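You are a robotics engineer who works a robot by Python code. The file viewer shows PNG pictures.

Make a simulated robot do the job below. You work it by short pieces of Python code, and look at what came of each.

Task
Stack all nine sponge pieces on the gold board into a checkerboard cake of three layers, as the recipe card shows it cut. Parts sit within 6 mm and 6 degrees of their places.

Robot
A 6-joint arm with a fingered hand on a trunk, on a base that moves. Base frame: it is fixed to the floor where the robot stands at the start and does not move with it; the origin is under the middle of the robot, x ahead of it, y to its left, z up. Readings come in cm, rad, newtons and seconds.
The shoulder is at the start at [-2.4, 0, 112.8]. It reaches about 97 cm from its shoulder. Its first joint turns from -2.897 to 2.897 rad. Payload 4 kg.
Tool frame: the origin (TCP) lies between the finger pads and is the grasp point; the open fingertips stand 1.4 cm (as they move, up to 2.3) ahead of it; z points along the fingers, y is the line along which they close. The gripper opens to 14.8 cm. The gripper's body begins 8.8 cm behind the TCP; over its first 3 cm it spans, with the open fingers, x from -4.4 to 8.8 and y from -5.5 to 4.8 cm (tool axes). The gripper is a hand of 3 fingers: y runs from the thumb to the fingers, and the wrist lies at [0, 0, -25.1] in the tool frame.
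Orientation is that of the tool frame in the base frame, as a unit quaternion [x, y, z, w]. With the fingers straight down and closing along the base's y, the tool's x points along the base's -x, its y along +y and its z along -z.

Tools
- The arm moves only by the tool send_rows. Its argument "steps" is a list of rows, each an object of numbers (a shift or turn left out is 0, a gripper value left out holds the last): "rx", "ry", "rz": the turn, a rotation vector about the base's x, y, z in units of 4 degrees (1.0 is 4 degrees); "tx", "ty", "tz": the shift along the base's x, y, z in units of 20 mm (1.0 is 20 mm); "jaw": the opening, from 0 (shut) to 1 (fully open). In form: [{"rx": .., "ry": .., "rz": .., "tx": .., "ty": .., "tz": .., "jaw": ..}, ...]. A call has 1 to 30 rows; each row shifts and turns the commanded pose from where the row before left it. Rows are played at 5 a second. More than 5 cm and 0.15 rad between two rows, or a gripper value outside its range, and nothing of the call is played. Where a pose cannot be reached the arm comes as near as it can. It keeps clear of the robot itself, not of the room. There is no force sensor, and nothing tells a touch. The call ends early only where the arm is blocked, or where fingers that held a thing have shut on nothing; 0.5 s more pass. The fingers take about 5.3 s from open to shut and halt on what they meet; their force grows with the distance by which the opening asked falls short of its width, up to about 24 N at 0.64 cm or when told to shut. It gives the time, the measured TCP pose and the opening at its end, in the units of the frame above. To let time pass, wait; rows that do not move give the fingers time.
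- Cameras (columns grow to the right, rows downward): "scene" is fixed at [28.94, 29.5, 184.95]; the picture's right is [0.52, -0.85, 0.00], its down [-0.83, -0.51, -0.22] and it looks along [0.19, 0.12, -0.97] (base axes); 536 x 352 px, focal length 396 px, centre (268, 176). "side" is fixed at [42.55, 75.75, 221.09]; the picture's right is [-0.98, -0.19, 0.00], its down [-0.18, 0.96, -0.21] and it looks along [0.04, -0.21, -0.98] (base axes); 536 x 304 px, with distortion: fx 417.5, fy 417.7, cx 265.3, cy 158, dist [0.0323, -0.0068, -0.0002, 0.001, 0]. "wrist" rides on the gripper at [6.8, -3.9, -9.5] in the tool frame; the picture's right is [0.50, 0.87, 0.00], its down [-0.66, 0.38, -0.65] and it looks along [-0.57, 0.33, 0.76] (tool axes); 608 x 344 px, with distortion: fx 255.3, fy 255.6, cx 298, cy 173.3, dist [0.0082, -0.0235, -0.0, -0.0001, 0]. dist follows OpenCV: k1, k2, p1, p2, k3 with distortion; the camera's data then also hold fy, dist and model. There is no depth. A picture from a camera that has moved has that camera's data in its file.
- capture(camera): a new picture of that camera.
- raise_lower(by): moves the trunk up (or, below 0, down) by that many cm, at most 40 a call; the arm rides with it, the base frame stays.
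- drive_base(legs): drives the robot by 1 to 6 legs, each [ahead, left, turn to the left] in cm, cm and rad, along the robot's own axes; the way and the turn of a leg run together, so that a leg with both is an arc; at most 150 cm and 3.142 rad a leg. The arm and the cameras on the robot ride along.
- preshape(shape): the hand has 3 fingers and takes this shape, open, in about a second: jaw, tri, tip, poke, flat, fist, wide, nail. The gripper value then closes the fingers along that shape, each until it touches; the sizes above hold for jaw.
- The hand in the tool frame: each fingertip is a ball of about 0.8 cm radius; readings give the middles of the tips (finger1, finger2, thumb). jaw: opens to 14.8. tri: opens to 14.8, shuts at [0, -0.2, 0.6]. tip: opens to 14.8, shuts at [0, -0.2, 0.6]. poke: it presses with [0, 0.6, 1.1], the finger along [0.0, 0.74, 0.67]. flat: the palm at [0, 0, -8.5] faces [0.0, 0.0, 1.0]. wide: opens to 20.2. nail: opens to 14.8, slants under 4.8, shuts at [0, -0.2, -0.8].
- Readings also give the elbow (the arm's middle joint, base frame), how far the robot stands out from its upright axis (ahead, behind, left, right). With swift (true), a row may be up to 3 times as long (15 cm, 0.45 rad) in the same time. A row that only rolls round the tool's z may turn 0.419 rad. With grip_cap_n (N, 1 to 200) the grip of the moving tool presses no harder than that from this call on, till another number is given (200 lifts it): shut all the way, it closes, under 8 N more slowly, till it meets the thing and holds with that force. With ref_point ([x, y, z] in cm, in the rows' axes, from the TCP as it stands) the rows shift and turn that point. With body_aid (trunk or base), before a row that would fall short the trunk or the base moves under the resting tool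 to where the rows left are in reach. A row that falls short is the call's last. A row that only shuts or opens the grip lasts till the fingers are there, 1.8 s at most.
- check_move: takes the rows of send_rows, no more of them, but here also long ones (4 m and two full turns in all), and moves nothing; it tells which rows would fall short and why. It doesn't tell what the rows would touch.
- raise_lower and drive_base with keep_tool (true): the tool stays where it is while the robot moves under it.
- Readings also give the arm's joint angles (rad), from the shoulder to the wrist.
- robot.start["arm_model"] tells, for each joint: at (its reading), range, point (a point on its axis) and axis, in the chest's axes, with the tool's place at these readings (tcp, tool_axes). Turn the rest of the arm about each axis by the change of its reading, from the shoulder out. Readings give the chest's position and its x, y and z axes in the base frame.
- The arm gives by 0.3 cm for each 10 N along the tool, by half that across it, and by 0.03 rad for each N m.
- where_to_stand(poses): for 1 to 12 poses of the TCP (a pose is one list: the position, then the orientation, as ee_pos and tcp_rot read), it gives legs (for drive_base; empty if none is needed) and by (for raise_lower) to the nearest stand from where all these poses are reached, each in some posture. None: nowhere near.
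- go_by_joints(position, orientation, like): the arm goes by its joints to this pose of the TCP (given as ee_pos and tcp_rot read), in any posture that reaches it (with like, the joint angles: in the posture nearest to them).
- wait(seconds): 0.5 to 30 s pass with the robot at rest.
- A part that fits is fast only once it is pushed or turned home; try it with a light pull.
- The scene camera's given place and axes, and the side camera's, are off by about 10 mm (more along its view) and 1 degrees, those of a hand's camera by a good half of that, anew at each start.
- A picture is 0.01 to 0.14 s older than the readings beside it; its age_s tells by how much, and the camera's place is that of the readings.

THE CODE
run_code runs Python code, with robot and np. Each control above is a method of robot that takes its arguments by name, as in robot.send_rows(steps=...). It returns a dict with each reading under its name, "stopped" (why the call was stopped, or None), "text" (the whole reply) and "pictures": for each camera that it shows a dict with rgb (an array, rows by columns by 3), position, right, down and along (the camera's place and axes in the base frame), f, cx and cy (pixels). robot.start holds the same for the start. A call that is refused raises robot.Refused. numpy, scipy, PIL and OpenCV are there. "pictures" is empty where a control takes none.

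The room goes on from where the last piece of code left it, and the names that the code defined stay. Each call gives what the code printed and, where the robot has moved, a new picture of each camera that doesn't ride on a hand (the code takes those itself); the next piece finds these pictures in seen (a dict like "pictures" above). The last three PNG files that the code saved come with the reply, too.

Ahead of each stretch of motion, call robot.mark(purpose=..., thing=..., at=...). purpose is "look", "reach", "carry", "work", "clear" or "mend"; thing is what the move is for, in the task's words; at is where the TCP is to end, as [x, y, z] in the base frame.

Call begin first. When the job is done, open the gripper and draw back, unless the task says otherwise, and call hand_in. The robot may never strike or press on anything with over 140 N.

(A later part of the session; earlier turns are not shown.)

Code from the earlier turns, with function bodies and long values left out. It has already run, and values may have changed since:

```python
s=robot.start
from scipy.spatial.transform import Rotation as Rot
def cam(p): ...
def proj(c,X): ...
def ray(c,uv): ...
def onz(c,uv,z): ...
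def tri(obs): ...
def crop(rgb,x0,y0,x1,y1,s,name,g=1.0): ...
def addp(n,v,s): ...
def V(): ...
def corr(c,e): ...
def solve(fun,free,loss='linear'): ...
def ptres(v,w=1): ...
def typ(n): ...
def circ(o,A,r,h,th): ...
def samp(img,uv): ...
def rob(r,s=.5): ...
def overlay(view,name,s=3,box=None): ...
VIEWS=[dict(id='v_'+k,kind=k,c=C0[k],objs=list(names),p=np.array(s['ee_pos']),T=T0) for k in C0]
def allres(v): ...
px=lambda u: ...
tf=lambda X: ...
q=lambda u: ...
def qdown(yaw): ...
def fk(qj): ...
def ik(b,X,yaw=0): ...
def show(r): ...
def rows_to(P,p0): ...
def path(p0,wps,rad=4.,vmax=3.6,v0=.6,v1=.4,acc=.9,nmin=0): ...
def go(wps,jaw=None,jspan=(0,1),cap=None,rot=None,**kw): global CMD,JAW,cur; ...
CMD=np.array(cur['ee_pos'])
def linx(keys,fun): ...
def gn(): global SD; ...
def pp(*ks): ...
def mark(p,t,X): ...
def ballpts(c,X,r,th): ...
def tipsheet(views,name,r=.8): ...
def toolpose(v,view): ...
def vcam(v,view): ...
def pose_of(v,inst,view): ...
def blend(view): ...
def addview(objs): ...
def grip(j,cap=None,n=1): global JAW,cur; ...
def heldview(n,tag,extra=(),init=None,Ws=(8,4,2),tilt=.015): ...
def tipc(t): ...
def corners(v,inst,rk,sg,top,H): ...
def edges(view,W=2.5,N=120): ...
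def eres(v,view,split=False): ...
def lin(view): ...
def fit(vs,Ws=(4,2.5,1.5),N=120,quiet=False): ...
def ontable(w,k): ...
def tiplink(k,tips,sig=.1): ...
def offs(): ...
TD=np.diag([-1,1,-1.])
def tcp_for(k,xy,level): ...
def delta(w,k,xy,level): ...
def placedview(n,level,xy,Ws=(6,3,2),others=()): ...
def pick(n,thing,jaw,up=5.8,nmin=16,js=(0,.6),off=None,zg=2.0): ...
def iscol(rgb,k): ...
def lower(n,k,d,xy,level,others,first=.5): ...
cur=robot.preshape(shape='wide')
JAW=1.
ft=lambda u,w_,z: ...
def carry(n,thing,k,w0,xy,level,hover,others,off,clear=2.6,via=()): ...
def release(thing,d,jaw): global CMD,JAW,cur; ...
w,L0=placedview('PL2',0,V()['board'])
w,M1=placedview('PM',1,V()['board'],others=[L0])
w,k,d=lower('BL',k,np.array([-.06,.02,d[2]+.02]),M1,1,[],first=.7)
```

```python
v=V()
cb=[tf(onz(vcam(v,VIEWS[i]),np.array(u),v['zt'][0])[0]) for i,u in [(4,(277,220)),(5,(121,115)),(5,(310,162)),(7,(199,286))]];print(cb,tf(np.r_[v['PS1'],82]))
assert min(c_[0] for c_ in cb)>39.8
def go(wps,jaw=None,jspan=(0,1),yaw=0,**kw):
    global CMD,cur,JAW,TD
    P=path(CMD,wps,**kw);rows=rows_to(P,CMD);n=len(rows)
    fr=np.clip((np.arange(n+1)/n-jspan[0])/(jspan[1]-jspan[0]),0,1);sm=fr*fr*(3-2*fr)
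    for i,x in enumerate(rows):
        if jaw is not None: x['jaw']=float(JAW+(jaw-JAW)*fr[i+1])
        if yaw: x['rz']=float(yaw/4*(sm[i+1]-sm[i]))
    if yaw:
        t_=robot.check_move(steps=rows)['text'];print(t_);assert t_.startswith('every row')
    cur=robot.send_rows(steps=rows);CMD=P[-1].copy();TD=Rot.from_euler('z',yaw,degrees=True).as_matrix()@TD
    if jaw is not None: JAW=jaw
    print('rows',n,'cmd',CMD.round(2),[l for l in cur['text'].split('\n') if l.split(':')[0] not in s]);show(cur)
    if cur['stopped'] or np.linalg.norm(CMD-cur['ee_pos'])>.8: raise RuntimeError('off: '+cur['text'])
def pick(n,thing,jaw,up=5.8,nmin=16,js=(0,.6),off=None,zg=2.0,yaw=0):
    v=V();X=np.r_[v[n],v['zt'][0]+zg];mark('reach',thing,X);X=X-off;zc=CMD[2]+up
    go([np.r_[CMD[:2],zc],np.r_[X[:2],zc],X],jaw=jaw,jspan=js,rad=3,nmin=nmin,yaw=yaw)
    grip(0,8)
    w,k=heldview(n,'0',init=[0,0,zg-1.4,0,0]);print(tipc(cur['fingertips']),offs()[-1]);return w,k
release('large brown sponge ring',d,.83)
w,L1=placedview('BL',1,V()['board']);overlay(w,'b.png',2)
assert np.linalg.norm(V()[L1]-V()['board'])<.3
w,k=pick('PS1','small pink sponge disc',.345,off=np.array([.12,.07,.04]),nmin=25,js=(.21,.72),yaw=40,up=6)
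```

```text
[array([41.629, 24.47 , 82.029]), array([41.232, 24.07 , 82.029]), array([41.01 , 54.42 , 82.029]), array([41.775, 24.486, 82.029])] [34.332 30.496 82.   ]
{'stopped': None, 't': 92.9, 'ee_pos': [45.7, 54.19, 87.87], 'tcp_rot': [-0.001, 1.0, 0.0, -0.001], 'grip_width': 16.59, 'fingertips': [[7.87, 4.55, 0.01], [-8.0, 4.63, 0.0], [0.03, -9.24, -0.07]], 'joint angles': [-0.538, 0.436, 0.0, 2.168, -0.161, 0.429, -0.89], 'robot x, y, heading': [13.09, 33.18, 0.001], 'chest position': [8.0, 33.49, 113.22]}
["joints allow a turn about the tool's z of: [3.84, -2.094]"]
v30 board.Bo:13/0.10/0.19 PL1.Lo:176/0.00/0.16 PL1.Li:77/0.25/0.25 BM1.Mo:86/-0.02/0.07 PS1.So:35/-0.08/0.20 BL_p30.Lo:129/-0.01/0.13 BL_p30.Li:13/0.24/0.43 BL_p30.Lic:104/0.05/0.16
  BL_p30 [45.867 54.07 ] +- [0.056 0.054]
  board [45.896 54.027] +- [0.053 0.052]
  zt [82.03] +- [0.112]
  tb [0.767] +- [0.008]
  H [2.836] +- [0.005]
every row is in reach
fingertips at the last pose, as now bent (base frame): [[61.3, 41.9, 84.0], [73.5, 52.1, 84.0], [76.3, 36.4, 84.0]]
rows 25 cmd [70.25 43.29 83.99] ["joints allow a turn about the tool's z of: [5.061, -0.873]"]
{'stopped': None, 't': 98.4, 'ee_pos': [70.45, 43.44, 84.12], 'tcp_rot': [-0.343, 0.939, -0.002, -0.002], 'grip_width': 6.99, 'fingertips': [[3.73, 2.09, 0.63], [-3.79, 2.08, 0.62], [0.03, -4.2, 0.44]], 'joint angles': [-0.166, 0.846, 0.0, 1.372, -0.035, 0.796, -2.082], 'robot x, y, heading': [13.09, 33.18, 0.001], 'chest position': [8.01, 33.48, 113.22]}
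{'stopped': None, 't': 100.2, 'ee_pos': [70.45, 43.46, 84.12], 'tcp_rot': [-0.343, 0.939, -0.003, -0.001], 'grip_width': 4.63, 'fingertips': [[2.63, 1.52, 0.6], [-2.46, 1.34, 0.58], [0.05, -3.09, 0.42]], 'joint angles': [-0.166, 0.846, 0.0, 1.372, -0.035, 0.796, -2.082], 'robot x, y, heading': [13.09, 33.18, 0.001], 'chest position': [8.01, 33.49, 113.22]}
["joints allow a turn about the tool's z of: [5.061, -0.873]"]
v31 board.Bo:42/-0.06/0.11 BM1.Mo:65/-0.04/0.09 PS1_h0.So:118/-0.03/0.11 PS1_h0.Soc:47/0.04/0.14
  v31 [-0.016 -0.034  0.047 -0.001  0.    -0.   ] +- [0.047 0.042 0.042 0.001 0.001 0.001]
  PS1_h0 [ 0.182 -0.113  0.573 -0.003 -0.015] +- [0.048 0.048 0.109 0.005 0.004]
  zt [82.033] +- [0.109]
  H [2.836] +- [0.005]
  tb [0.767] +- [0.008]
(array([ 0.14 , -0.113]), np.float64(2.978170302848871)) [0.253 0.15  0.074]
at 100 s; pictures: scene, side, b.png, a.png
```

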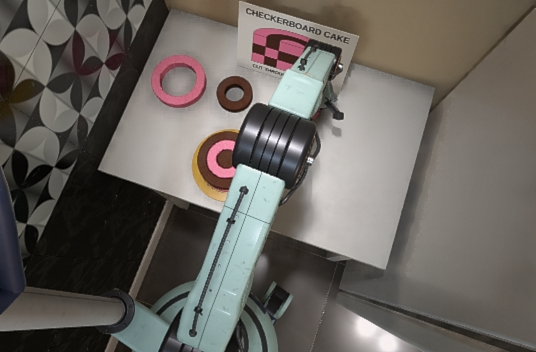

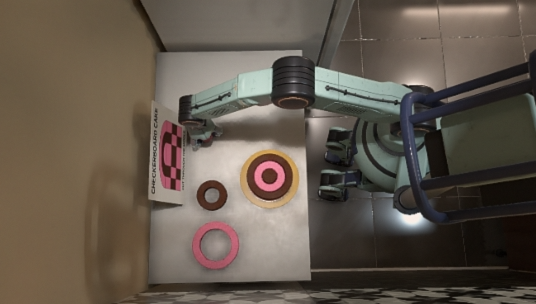

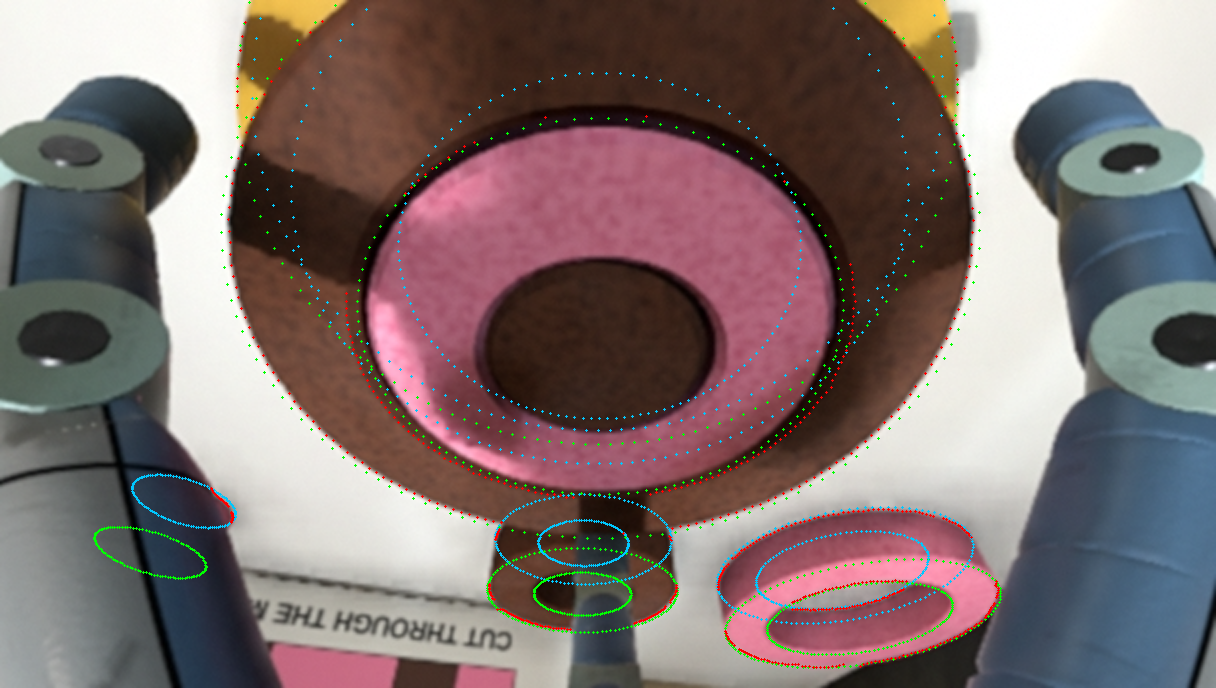

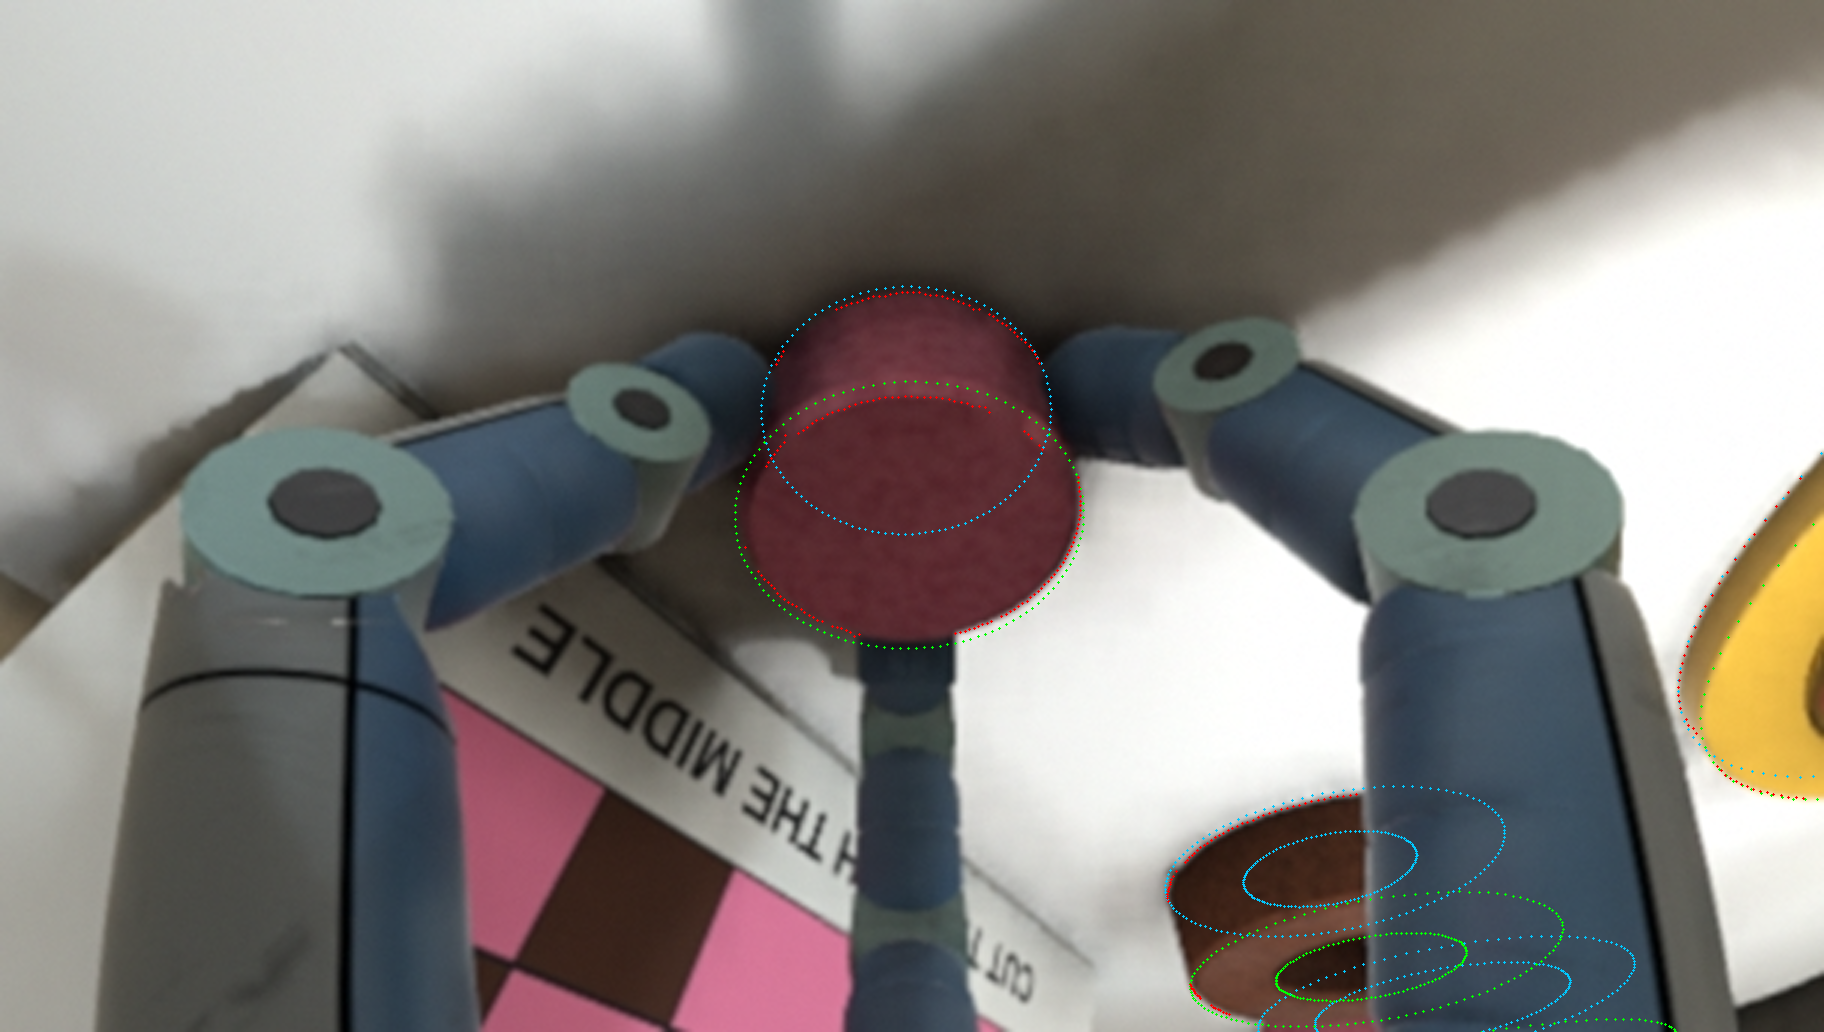

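```python
w,k=carry('PS1','small pink sponge disc',k,w,L1,2,.8,[L0,L1],np.array([.14,.1,.05]),clear=2.2)
d=delta(w,k,(V()[L1]+V()['board'])/2,2)
```

```text
rows 16 cmd [45.79 54.16 91.22] ["joints allow a turn about the tool's z of: [4.538, -1.396]"]
{'stopped': None, 't': 103.8, 'ee_pos': [46.09, 54.17, 91.2], 'tcp_rot': [-0.343, 0.94, 0.0, 0.0], 'grip_width': 4.63, 'fingertips': [[2.63, 1.52, 0.6], [-2.46, 1.41, 0.55], [0.05, -3.09, 0.42]], 'joint angles': [-0.538, 0.358, 0.0, 2.152, -0.129, 0.522, -1.623], 'robot x, y, heading': [13.09, 33.18, 0.001], 'chest position': [8.0, 33.5, 113.22]}
v32 board.Bo:19/0.23/0.23 PL1.Lo:119/-0.00/0.14 PL1.Li:70/0.12/0.14 BM1.Mo:94/-0.01/0.10 BM1.Mi:64/-0.00/0.10 PS1_h1.So:104/0.02/0.15 PS1_h1.Soc:45/-0.02/0.13 BL_p30.Lo:102/-0.07/0.12 BL_p30.Li:15/0.25/0.33 BL_p30.Lic:39/0.06/0.17
  v32 [ 0.028  0.003  0.018 -0.002 -0.002  0.   ] +- [0.036 0.03  0.025 0.001 0.001 0.001]
  PS1_h1 [ 0.199 -0.12   0.532 -0.005 -0.011] +- [0.043 0.043 0.108 0.005 0.004]
  zt [82.032] +- [0.107]
  H [2.834] +- [0.005]
  tb [0.767] +- [0.008]
  PL2_p18 [45.912 54.031] +- [0.043 0.043]
  BL_p30 [45.868 54.064] +- [0.045 0.044]
[0.251 0.02  0.024] slip [ 0.03  -0.012 -0.047 -0.002  0.002]
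  board [45.907 54.024] +- [0.043 0.043]
delta [-0.087  0.055 -0.823] tilt deg [-0.213 -0.878]
at 104 s; pictures: scene, side, a.png
```

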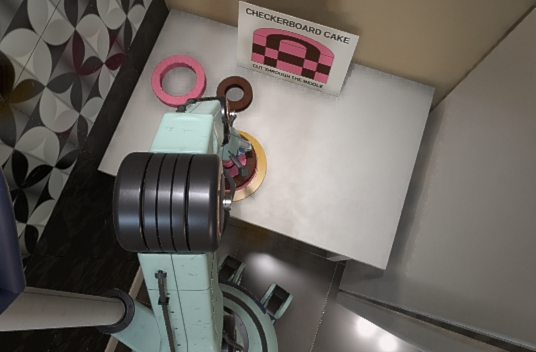

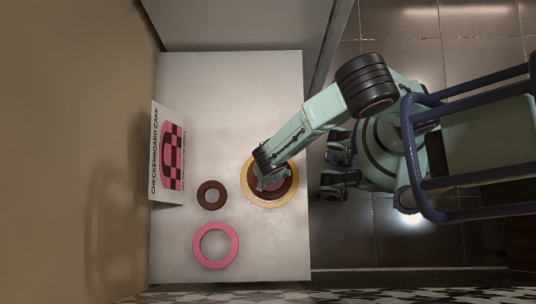

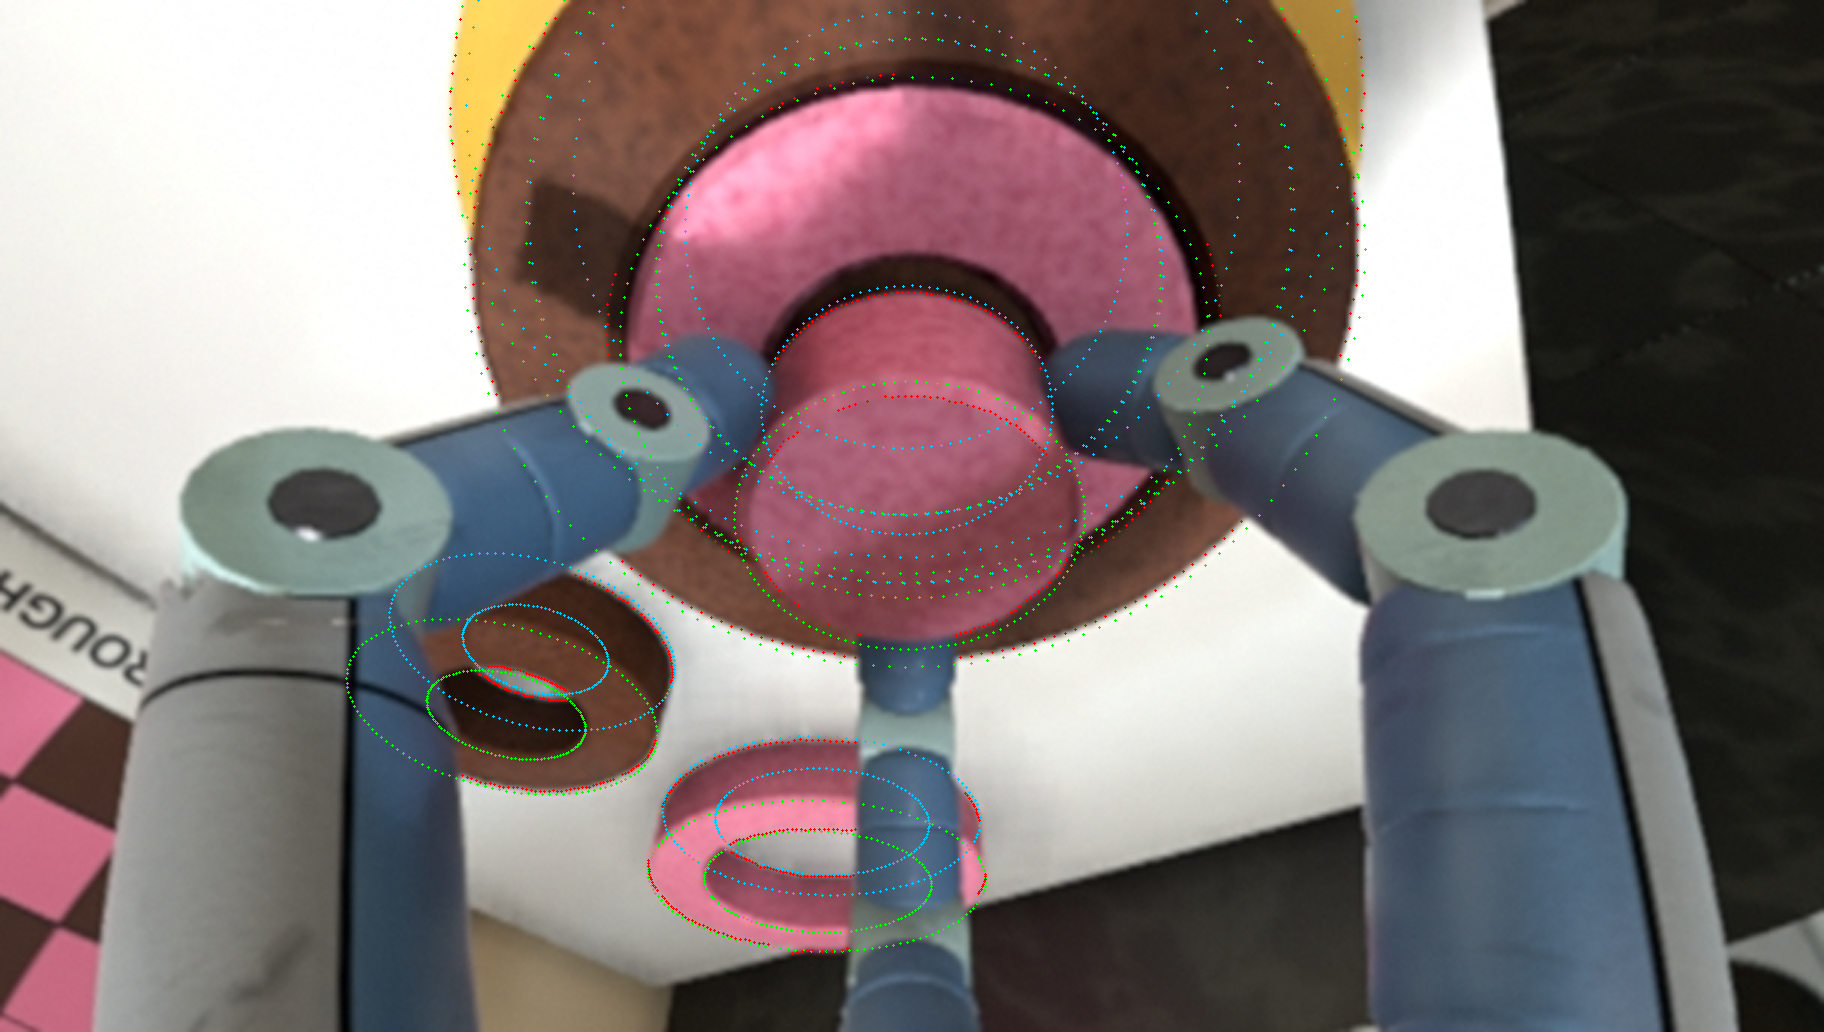

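```python
go([CMD+d*[.8,.8,1]],vmax=.4,v0=.3,v1=.2)
release('small pink sponge disc',np.zeros(3),.335)
w,S2=placedview('PS1',2,V()['board'],others=[L0,L1]);print(offs()[-1]);overlay(w,'b.png',2)
assert np.linalg.norm(V()[S2]-V()['board'])<.25
w,k=pick('BM1','brown middle sponge ring',.605,off=np.array([.16,.1,.05]),nmin=18)
```

```text
rows 3 cmd [45.72 54.21 90.39] ["joints allow a turn about the tool's z of: [4.538, -1.396]"]
{'stopped': None, 't': 104.7, 'ee_pos': [45.97, 54.26, 90.35], 'tcp_rot': [-0.343, 0.94, 0.0, 0.0], 'grip_width': 4.62, 'fingertips': [[2.64, 1.51, 0.66], [-2.53, 1.37, 0.59], [0.05, -3.09, 0.42]], 'joint angles': [-0.541, 0.375, 0.0, 2.157, -0.136, 0.501, -1.613], 'robot x, y, heading': [13.09, 33.18, 0.001], 'chest position': [8.01, 33.49, 113.22]}
{'stopped': None, 't': 105.7, 'ee_pos': [45.96, 54.25, 90.35], 'tcp_rot': [-0.343, 0.94, 0.0, 0.0], 'grip_width': 6.78, 'fingertips': [[3.57, 2.09, 0.58], [-3.7, 2.02, 0.56], [-0.04, -4.25, 0.6]], 'joint angles': [-0.541, 0.375, 0.0, 2.157, -0.136, 0.499, -1.613], 'robot x, y, heading': [13.09, 33.18, 0.001], 'chest position': [8.0, 33.49, 113.22]}
["joints allow a turn about the tool's z of: [4.538, -1.396]"]
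v33 board.Bo:16/0.25/0.25 PL1.Lo:125/-0.07/0.15 PL1.Li:70/-0.01/0.13 BM1.Mo:118/-0.03/0.08 BM1.Mi:50/-0.02/0.09 PS1_p33.So:98/0.09/0.14 PS1_p33.Soc:42/-0.13/0.18 BL_p30.Lo:102/-0.07/0.12 BL_p30.Li:22/0.19/0.28 BL_p30.Lic:49/0.09/0.16
  PS1_p33 [45.796 54.115] +- [0.043 0.042]
  PL2_p18 [45.911 54.037] +- [0.041 0.041]
  BL_p30 [45.863 54.069] +- [0.041 0.041]
  board [45.905 54.03 ] +- [0.041 0.041]
  zt [82.032] +- [0.107]
  tb [0.766] +- [0.008]
  H [2.833] +- [0.005]
[0.125 0.078 0.04 ]
rows 18 cmd [63.38 63.24 83.98] ["joints allow a turn about the tool's z of: [4.712, -1.222]"]
{'stopped': None, 't': 109.6, 'ee_pos': [63.5, 63.52, 83.97], 'tcp_rot': [-0.343, 0.94, 0.0, 0.0], 'grip_width': 11.93, 'fingertips': [[5.87, 3.34, 0.65], [-5.85, 3.34, 0.56], [-0.01, -6.86, 0.59]], 'joint angles': [-0.515, 0.864, 0.0, 1.367, -0.086, 0.801, -1.698], 'robot x, y, heading': [13.09, 33.18, 0.001], 'chest position': [8.01, 33.49, 113.22]}
{'stopped': None, 't': 111.6, 'ee_pos': [63.51, 63.52, 84.0], 'tcp_rot': [-0.343, 0.94, 0.0, 0.0], 'grip_width': 9.33, 'fingertips': [[4.74, 2.75, 0.61], [-4.58, 2.67, 0.64], [0.0, -5.65, 0.58]], 'joint angles': [-0.517, 0.864, 0.0, 1.367, -0.087, 0.799, -1.696], 'robot x, y, heading': [13.09, 33.18, 0.001], 'chest position': [8.01, 33.49, 113.22]}
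["joints allow a turn about the tool's z of: [4.712, -1.222]"]
v34 PL1.Lo:127/0.05/0.15 PL1.Loc:34/0.03/0.28 PL1.Li:95/0.08/0.17 BM1_h0.Mo:152/-0.01/0.10 BM1_h0.Moc:11/0.13/0.22 BM1_h0.Mi:39/-0.09/0.14 BM1_h0.Mic:20/-0.14/0.20
  v34 [ 0.039  0.005  0.007 -0.001 -0.     0.   ] +- [0.04  0.03  0.042 0.001 0.001 0.001]
  BM1_h0 [ 0.048 -0.192  0.649  0.002  0.001] +- [0.038 0.038 0.104 0.003 0.003]
  zt [82.033] +- [0.105]
  H [2.834] +- [0.005]
  tb [0.767] +- [0.008]
(array([ 0.105, -0.172]), np.float64(5.479257220581357)) [0.114 0.271 0.086]
at 112 s; pictures: scene, side, b.png, a.png
```

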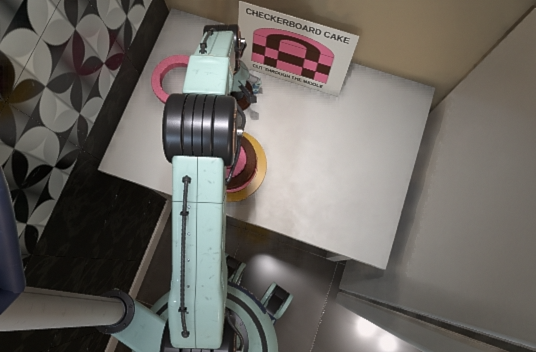

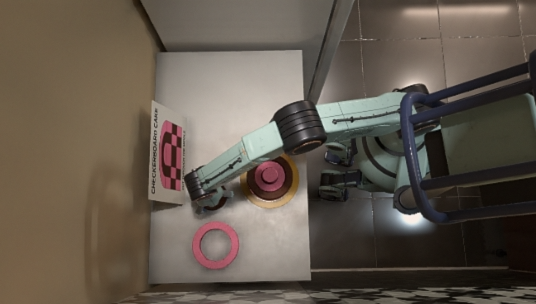

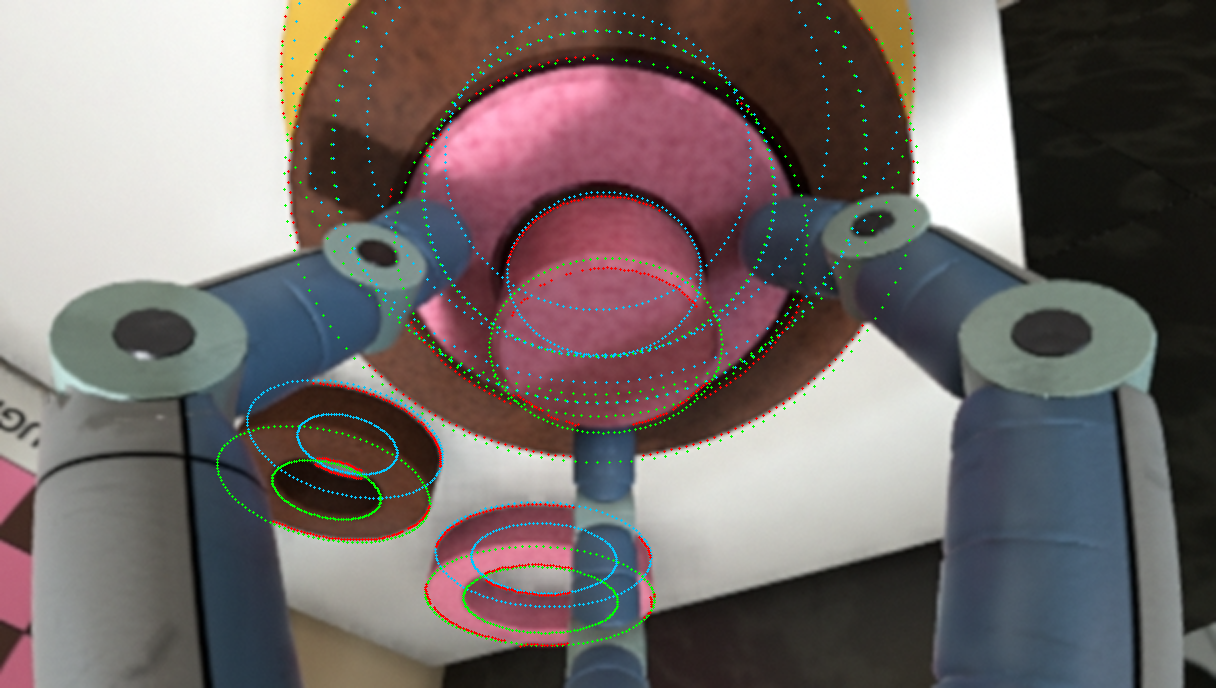

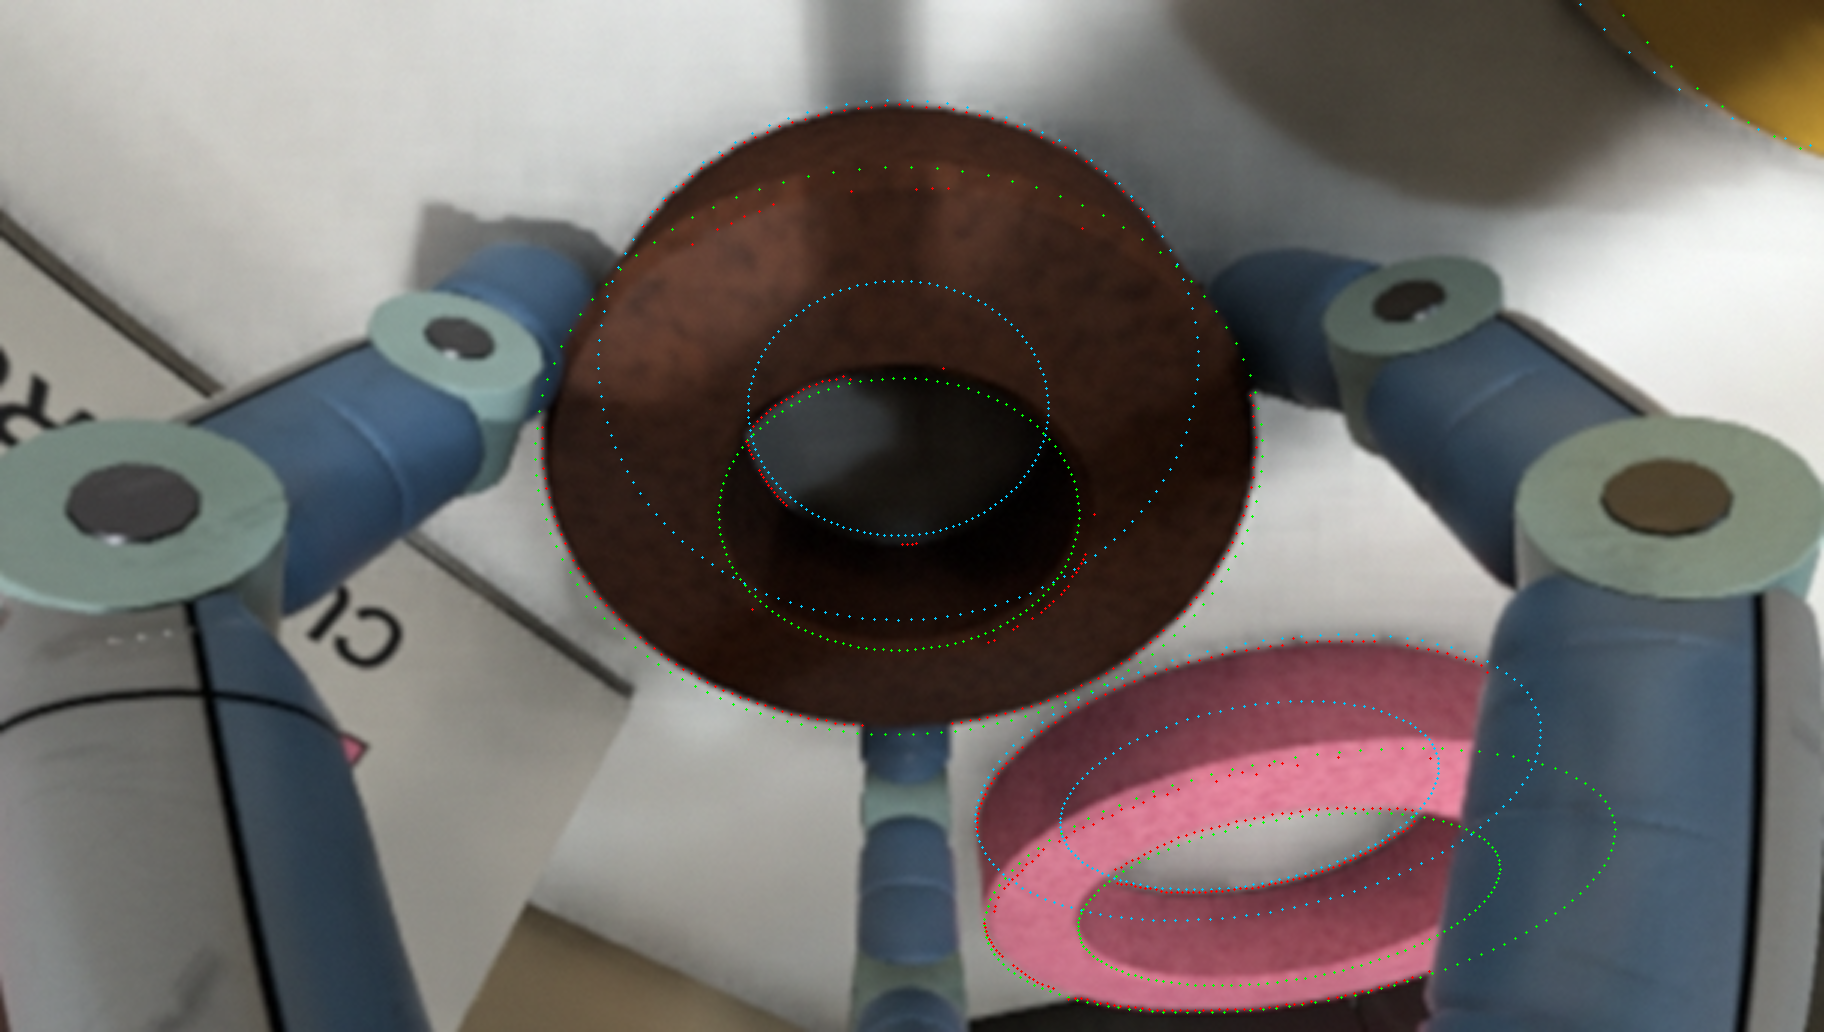

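```python
w,k=carry('BM1','brown middle sponge ring',k,w,S2,2,3.5,[L0,L1,S2],np.array([.13,.1,.05]),clear=2.2)
d=delta(w,k,V()[S2],2)
```

```text
rows 15 cmd [45.59 54.2  93.98] ["joints allow a turn about the tool's z of: [4.538, -1.396]"]
{'stopped': None, 't': 114.9, 'ee_pos': [45.75, 54.41, 93.98], 'tcp_rot': [-0.343, 0.94, 0.0, 0.001], 'grip_width': 9.32, 'fingertips': [[4.74, 2.75, 0.61], [-4.59, 2.54, 0.54], [0.0, -5.65, 0.58]], 'joint angles': [-0.548, 0.293, 0.0, 2.145, -0.117, 0.593, -1.628], 'robot x, y, heading': [13.09, 33.18, 0.001], 'chest position': [8.01, 33.49, 113.22]}
v35 board.Bo:24/0.21/0.21 PL1.Lo:99/-0.03/0.15 PL1.Li:83/0.07/0.11 BM1_h1.Mo:141/-0.03/0.10 BM1_h1.Moc:15/-0.00/0.27 BM1_h1.Mi:31/-0.09/0.18 BM1_h1.Mic:24/-0.20/0.24 BL_p30.Lo:33/-0.04/0.13 BL_p30.Li:10/0.47/0.47 BL_p30.Lic:26/0.23/0.25
  v35 [-0.06   0.004 -0.027 -0.    -0.     0.001] +- [0.033 0.031 0.023 0.001 0.001 0.001]
  BM1_h1 [ 0.046 -0.2    0.654  0.001  0.   ] +- [0.036 0.036 0.102 0.003 0.003]
  zt [82.033] +- [0.102]
  H [2.833] +- [0.005]
  tb [0.767] +- [0.008]
  PL2_p18 [45.906 54.039] +- [0.037 0.037]
  BL_p30 [45.856 54.072] +- [0.037 0.037]
  PS1_p33 [45.789 54.118] +- [0.039 0.038]
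[0.243 0.114 0.036] slip [-0.013 -0.004  0.007 -0.001 -0.001]
  board [45.9   54.032] +- [0.036 0.036]
delta [-0.132 -0.023 -3.48 ] tilt deg [ 0.044 -0.224]
at 115 s; pictures: scene, side, a.png
```

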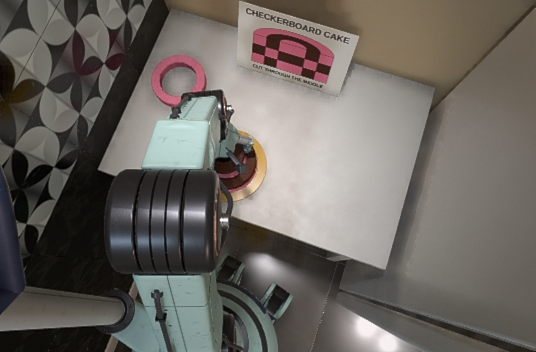

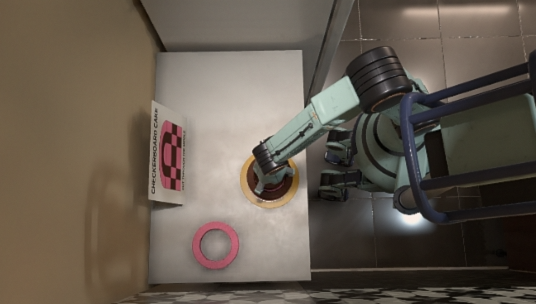

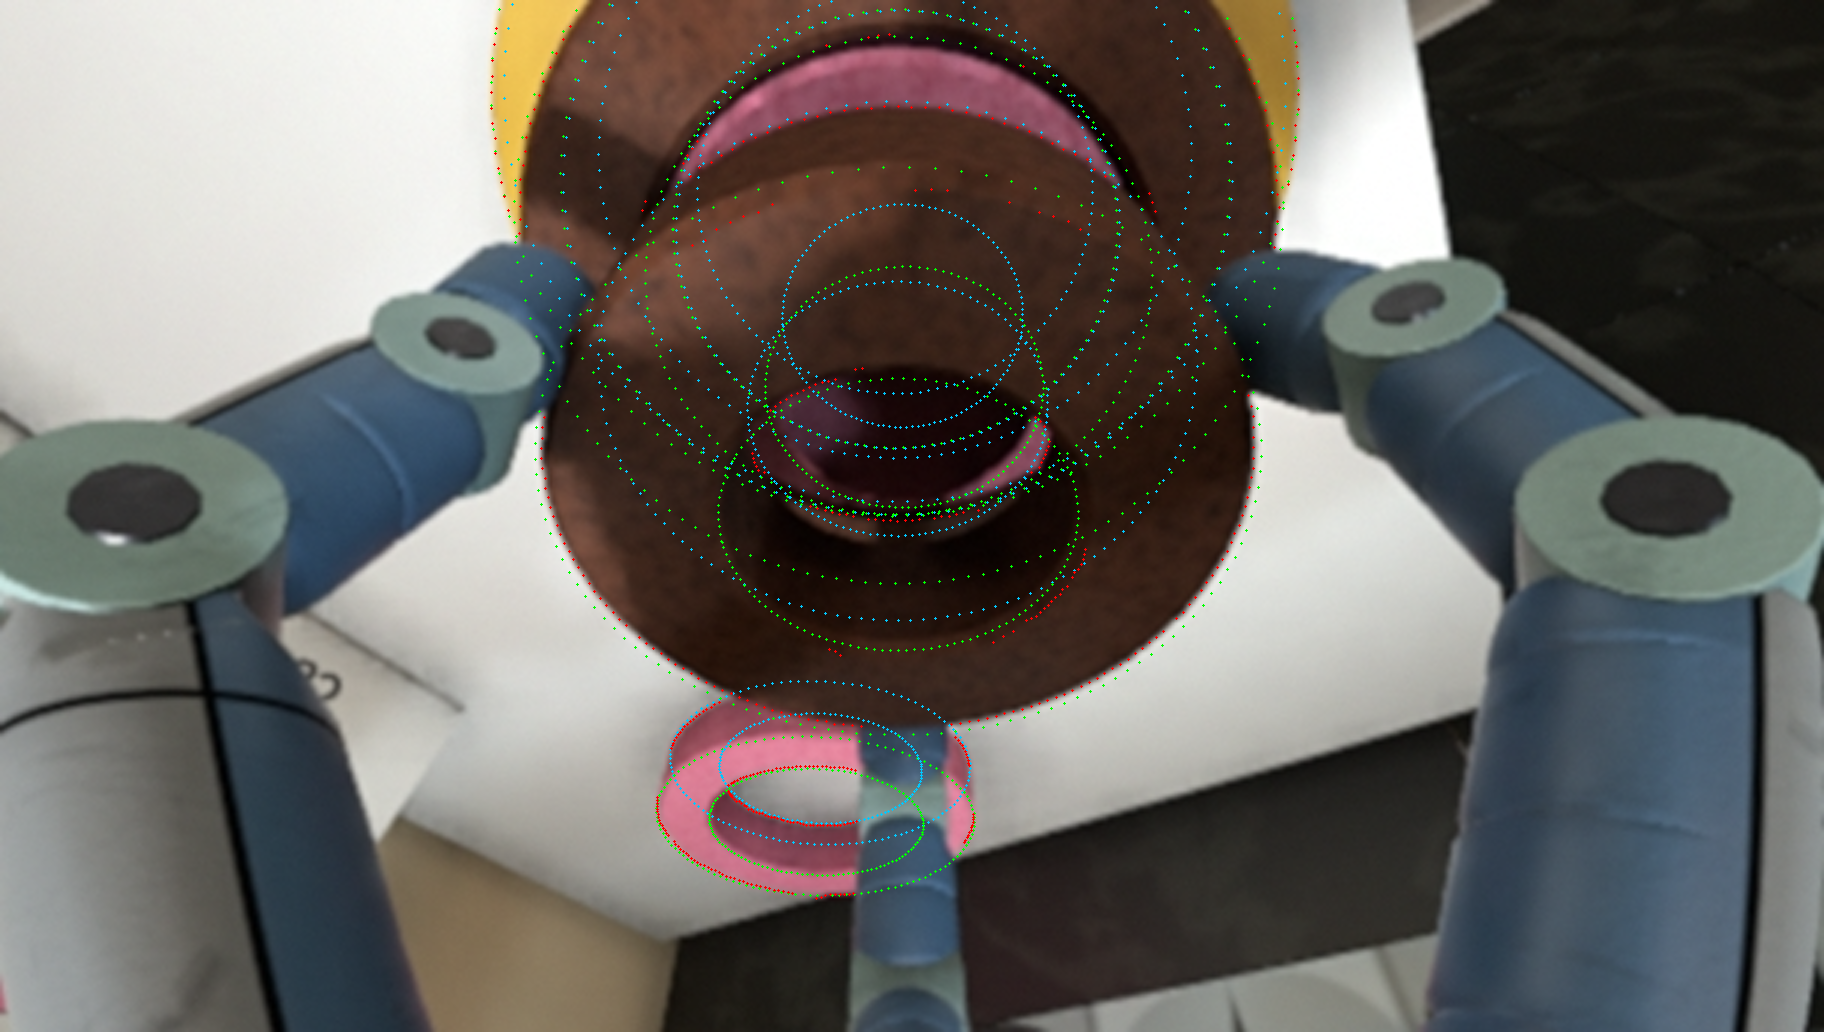

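```python
w,k,d=lower('BM1',k,np.array([-.05,-.03,d[2]]),S2,2,[L1],first=.6)
```

```text
rows 9 cmd [45.54 54.17 90.5 ] ["joints allow a turn about the tool's z of: [4.538, -1.396]"]
{'stopped': None, 't': 117.0, 'ee_pos': [45.74, 54.23, 90.46], 'tcp_rot': [-0.343, 0.94, 0.0, 0.0], 'grip_width': 9.32, 'fingertips': [[4.74, 2.75, 0.61], [-4.59, 2.54, 0.54], [0.0, -5.65, 0.58]], 'joint angles': [-0.545, 0.372, 0.0, 2.161, -0.134, 0.501, -1.611], 'robot x, y, heading': [13.09, 33.18, 0.001], 'chest position': [8.01, 33.49, 113.22]}
v36 board.Bo:17/0.27/0.27 PL1.Lo:126/-0.02/0.16 PL1.Li:72/0.09/0.14 BM1_h2.Mo:105/-0.04/0.13 BM1_h2.Moc:19/1.16/1.16 BM1_h2.Mi:32/0.46/0.55 BM1_h2.Mic:49/0.02/0.16 BL_p30.Lo:47/-0.03/0.15 BL_p30.Li:15/0.21/0.33
  v36 [ 0.017 -0.     0.07   0.001 -0.001  0.   ] +- [0.03  0.026 0.021 0.001 0.001 0.001]
  BM1_h2 [ 0.023 -0.208  0.638  0.001  0.011] +- [0.035 0.035 0.1   0.003 0.003]
  zt [82.033] +- [0.1]
  H [2.834] +- [0.005]
  tb [0.767] +- [0.007]
  BL_p30 [45.862 54.07 ] +- [0.036 0.036]
[0.207 0.147 0.028] slip [-0.015 -0.007 -0.017  0.     0.01 ]
delta [-0.053 -0.024 -0.007] tilt deg [0.459 0.231]
at 117 s; pictures: scene, side, a.png
```

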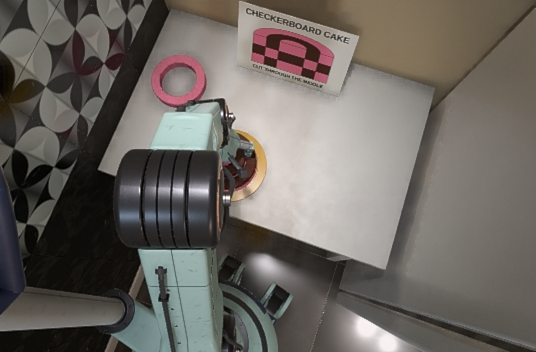

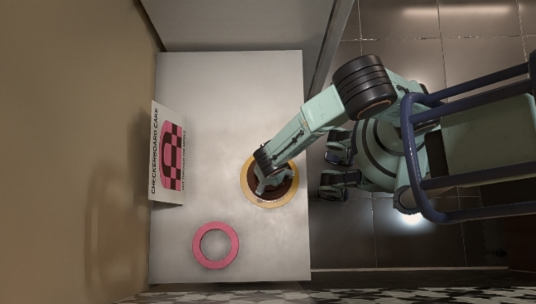

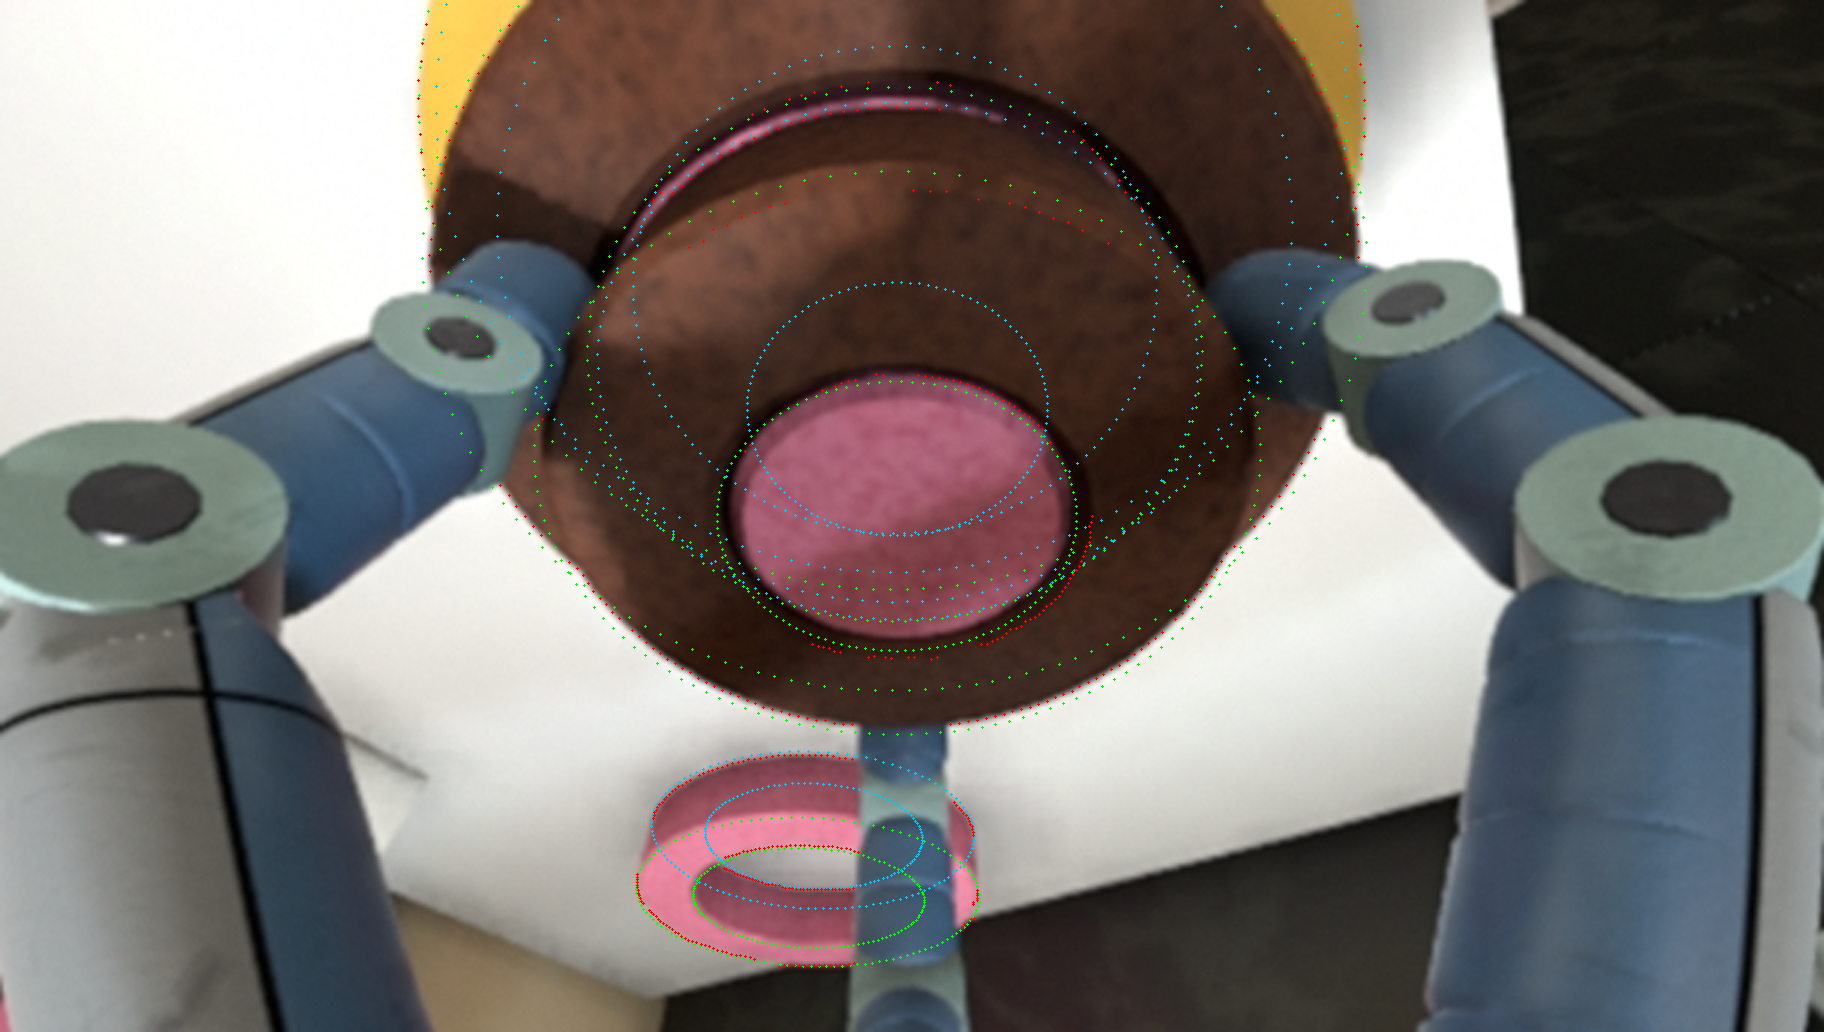

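```python
release('brown middle sponge ring',d,.59)
w,M2=placedview('BM1',2,V()[S2],others=[L1],Ws=(3,2));overlay(w,'b.png',2)
assert np.linalg.norm(V()[M2]-V()['board'])<.3
w,k=pick('PL1','large pink sponge ring',.845,off=np.array([.14,.15,.06]),nmin=18,zg=1.9)
```

```text
{'stopped': None, 't': 118.2, 'ee_pos': [45.73, 54.23, 90.46], 'tcp_rot': [-0.343, 0.94, 0.0, 0.0], 'grip_width': 11.83, 'fingertips': [[5.82, 3.45, 0.55], [-5.92, 3.4, 0.62], [0.03, -6.85, 0.56]], 'joint angles': [-0.545, 0.372, 0.0, 2.161, -0.136, 0.501, -1.611], 'robot x, y, heading': [13.09, 33.18, 0.001], 'chest position': [8.0, 33.49, 113.22]}
["joints allow a turn about the tool's z of: [4.538, -1.396]"]
v37 board.Bo:17/0.40/0.40 PL1.Lo:129/-0.05/0.13 PL1.Li:74/0.12/0.15 BM1_p37.Mo:107/-0.17/0.23 BM1_p37.Moc:14/0.25/0.41 BM1_p37.Mi:23/1.51/1.51 BM1_p37.Mic:50/0.01/0.12 BL_p30.Lo:51/0.19/0.20 BL_p30.Li:19/0.30/0.37
  BM1_p37 [45.849 54.144] +- [0.036 0.036]
  BL_p30 [45.867 54.068] +- [0.035 0.034]
  board [45.912 54.025] +- [0.034 0.034]
  zt [82.035] +- [0.1]
  tb [0.767] +- [0.007]
  H [2.831] +- [0.004]
rows 18 cmd [58.69 78.65 83.87] ["joints allow a turn about the tool's z of: [4.363, -1.571]"]
{'stopped': None, 't': 122.1, 'ee_pos': [59.01, 78.84, 83.93], 'tcp_rot': [-0.343, 0.94, 0.0, 0.0], 'grip_width': 16.86, 'fingertips': [[8.08, 4.61, -0.09], [-8.04, 4.69, -0.12], [-0.07, -9.35, -0.14]], 'joint angles': [-0.754, 1.03, 0.0, 1.045, -0.105, 0.974, -1.461], 'robot x, y, heading': [13.09, 33.18, 0.001], 'chest position': [8.0, 33.49, 113.22]}
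{'stopped': None, 't': 124.0, 'ee_pos': [59.05, 78.84, 83.96], 'tcp_rot': [-0.343, 0.939, 0.002, 0.001], 'grip_width': 14.48, 'fingertips': [[6.92, 4.04, 0.6], [-7.04, 3.96, 0.59], [0.0, -8.21, 0.47]], 'joint angles': [-0.752, 1.028, 0.0, 1.047, -0.105, 0.97, -1.461], 'robot x, y, heading': [13.09, 33.18, 0.001], 'chest position': [8.01, 33.49, 113.22]}
["joints allow a turn about the tool's z of: [4.363, -1.571]"]
v38 PL1_h0.Lo:118/-0.09/0.19 PL1_h0.Li:93/-0.16/0.23 PL1_h0.Lic:94/-0.00/0.16
  v38 [-0. -0. -0.  0.  0.  0.] +- [0.07  0.07  0.07  0.002 0.002 0.002]
  PL1_h0 [-0.044 -0.084  0.638  0.003  0.002] +- [0.033 0.034 0.098 0.002 0.002]
  zt [82.041] +- [0.098]
  H [2.831] +- [0.004]
  tb [0.767] +- [0.007]
(array([-0.036, -0.11 ]), np.float64(8.100218211464913)) [0.34  0.122 0.174]
at 124 s; pictures: scene, side, b.png, a.png
```

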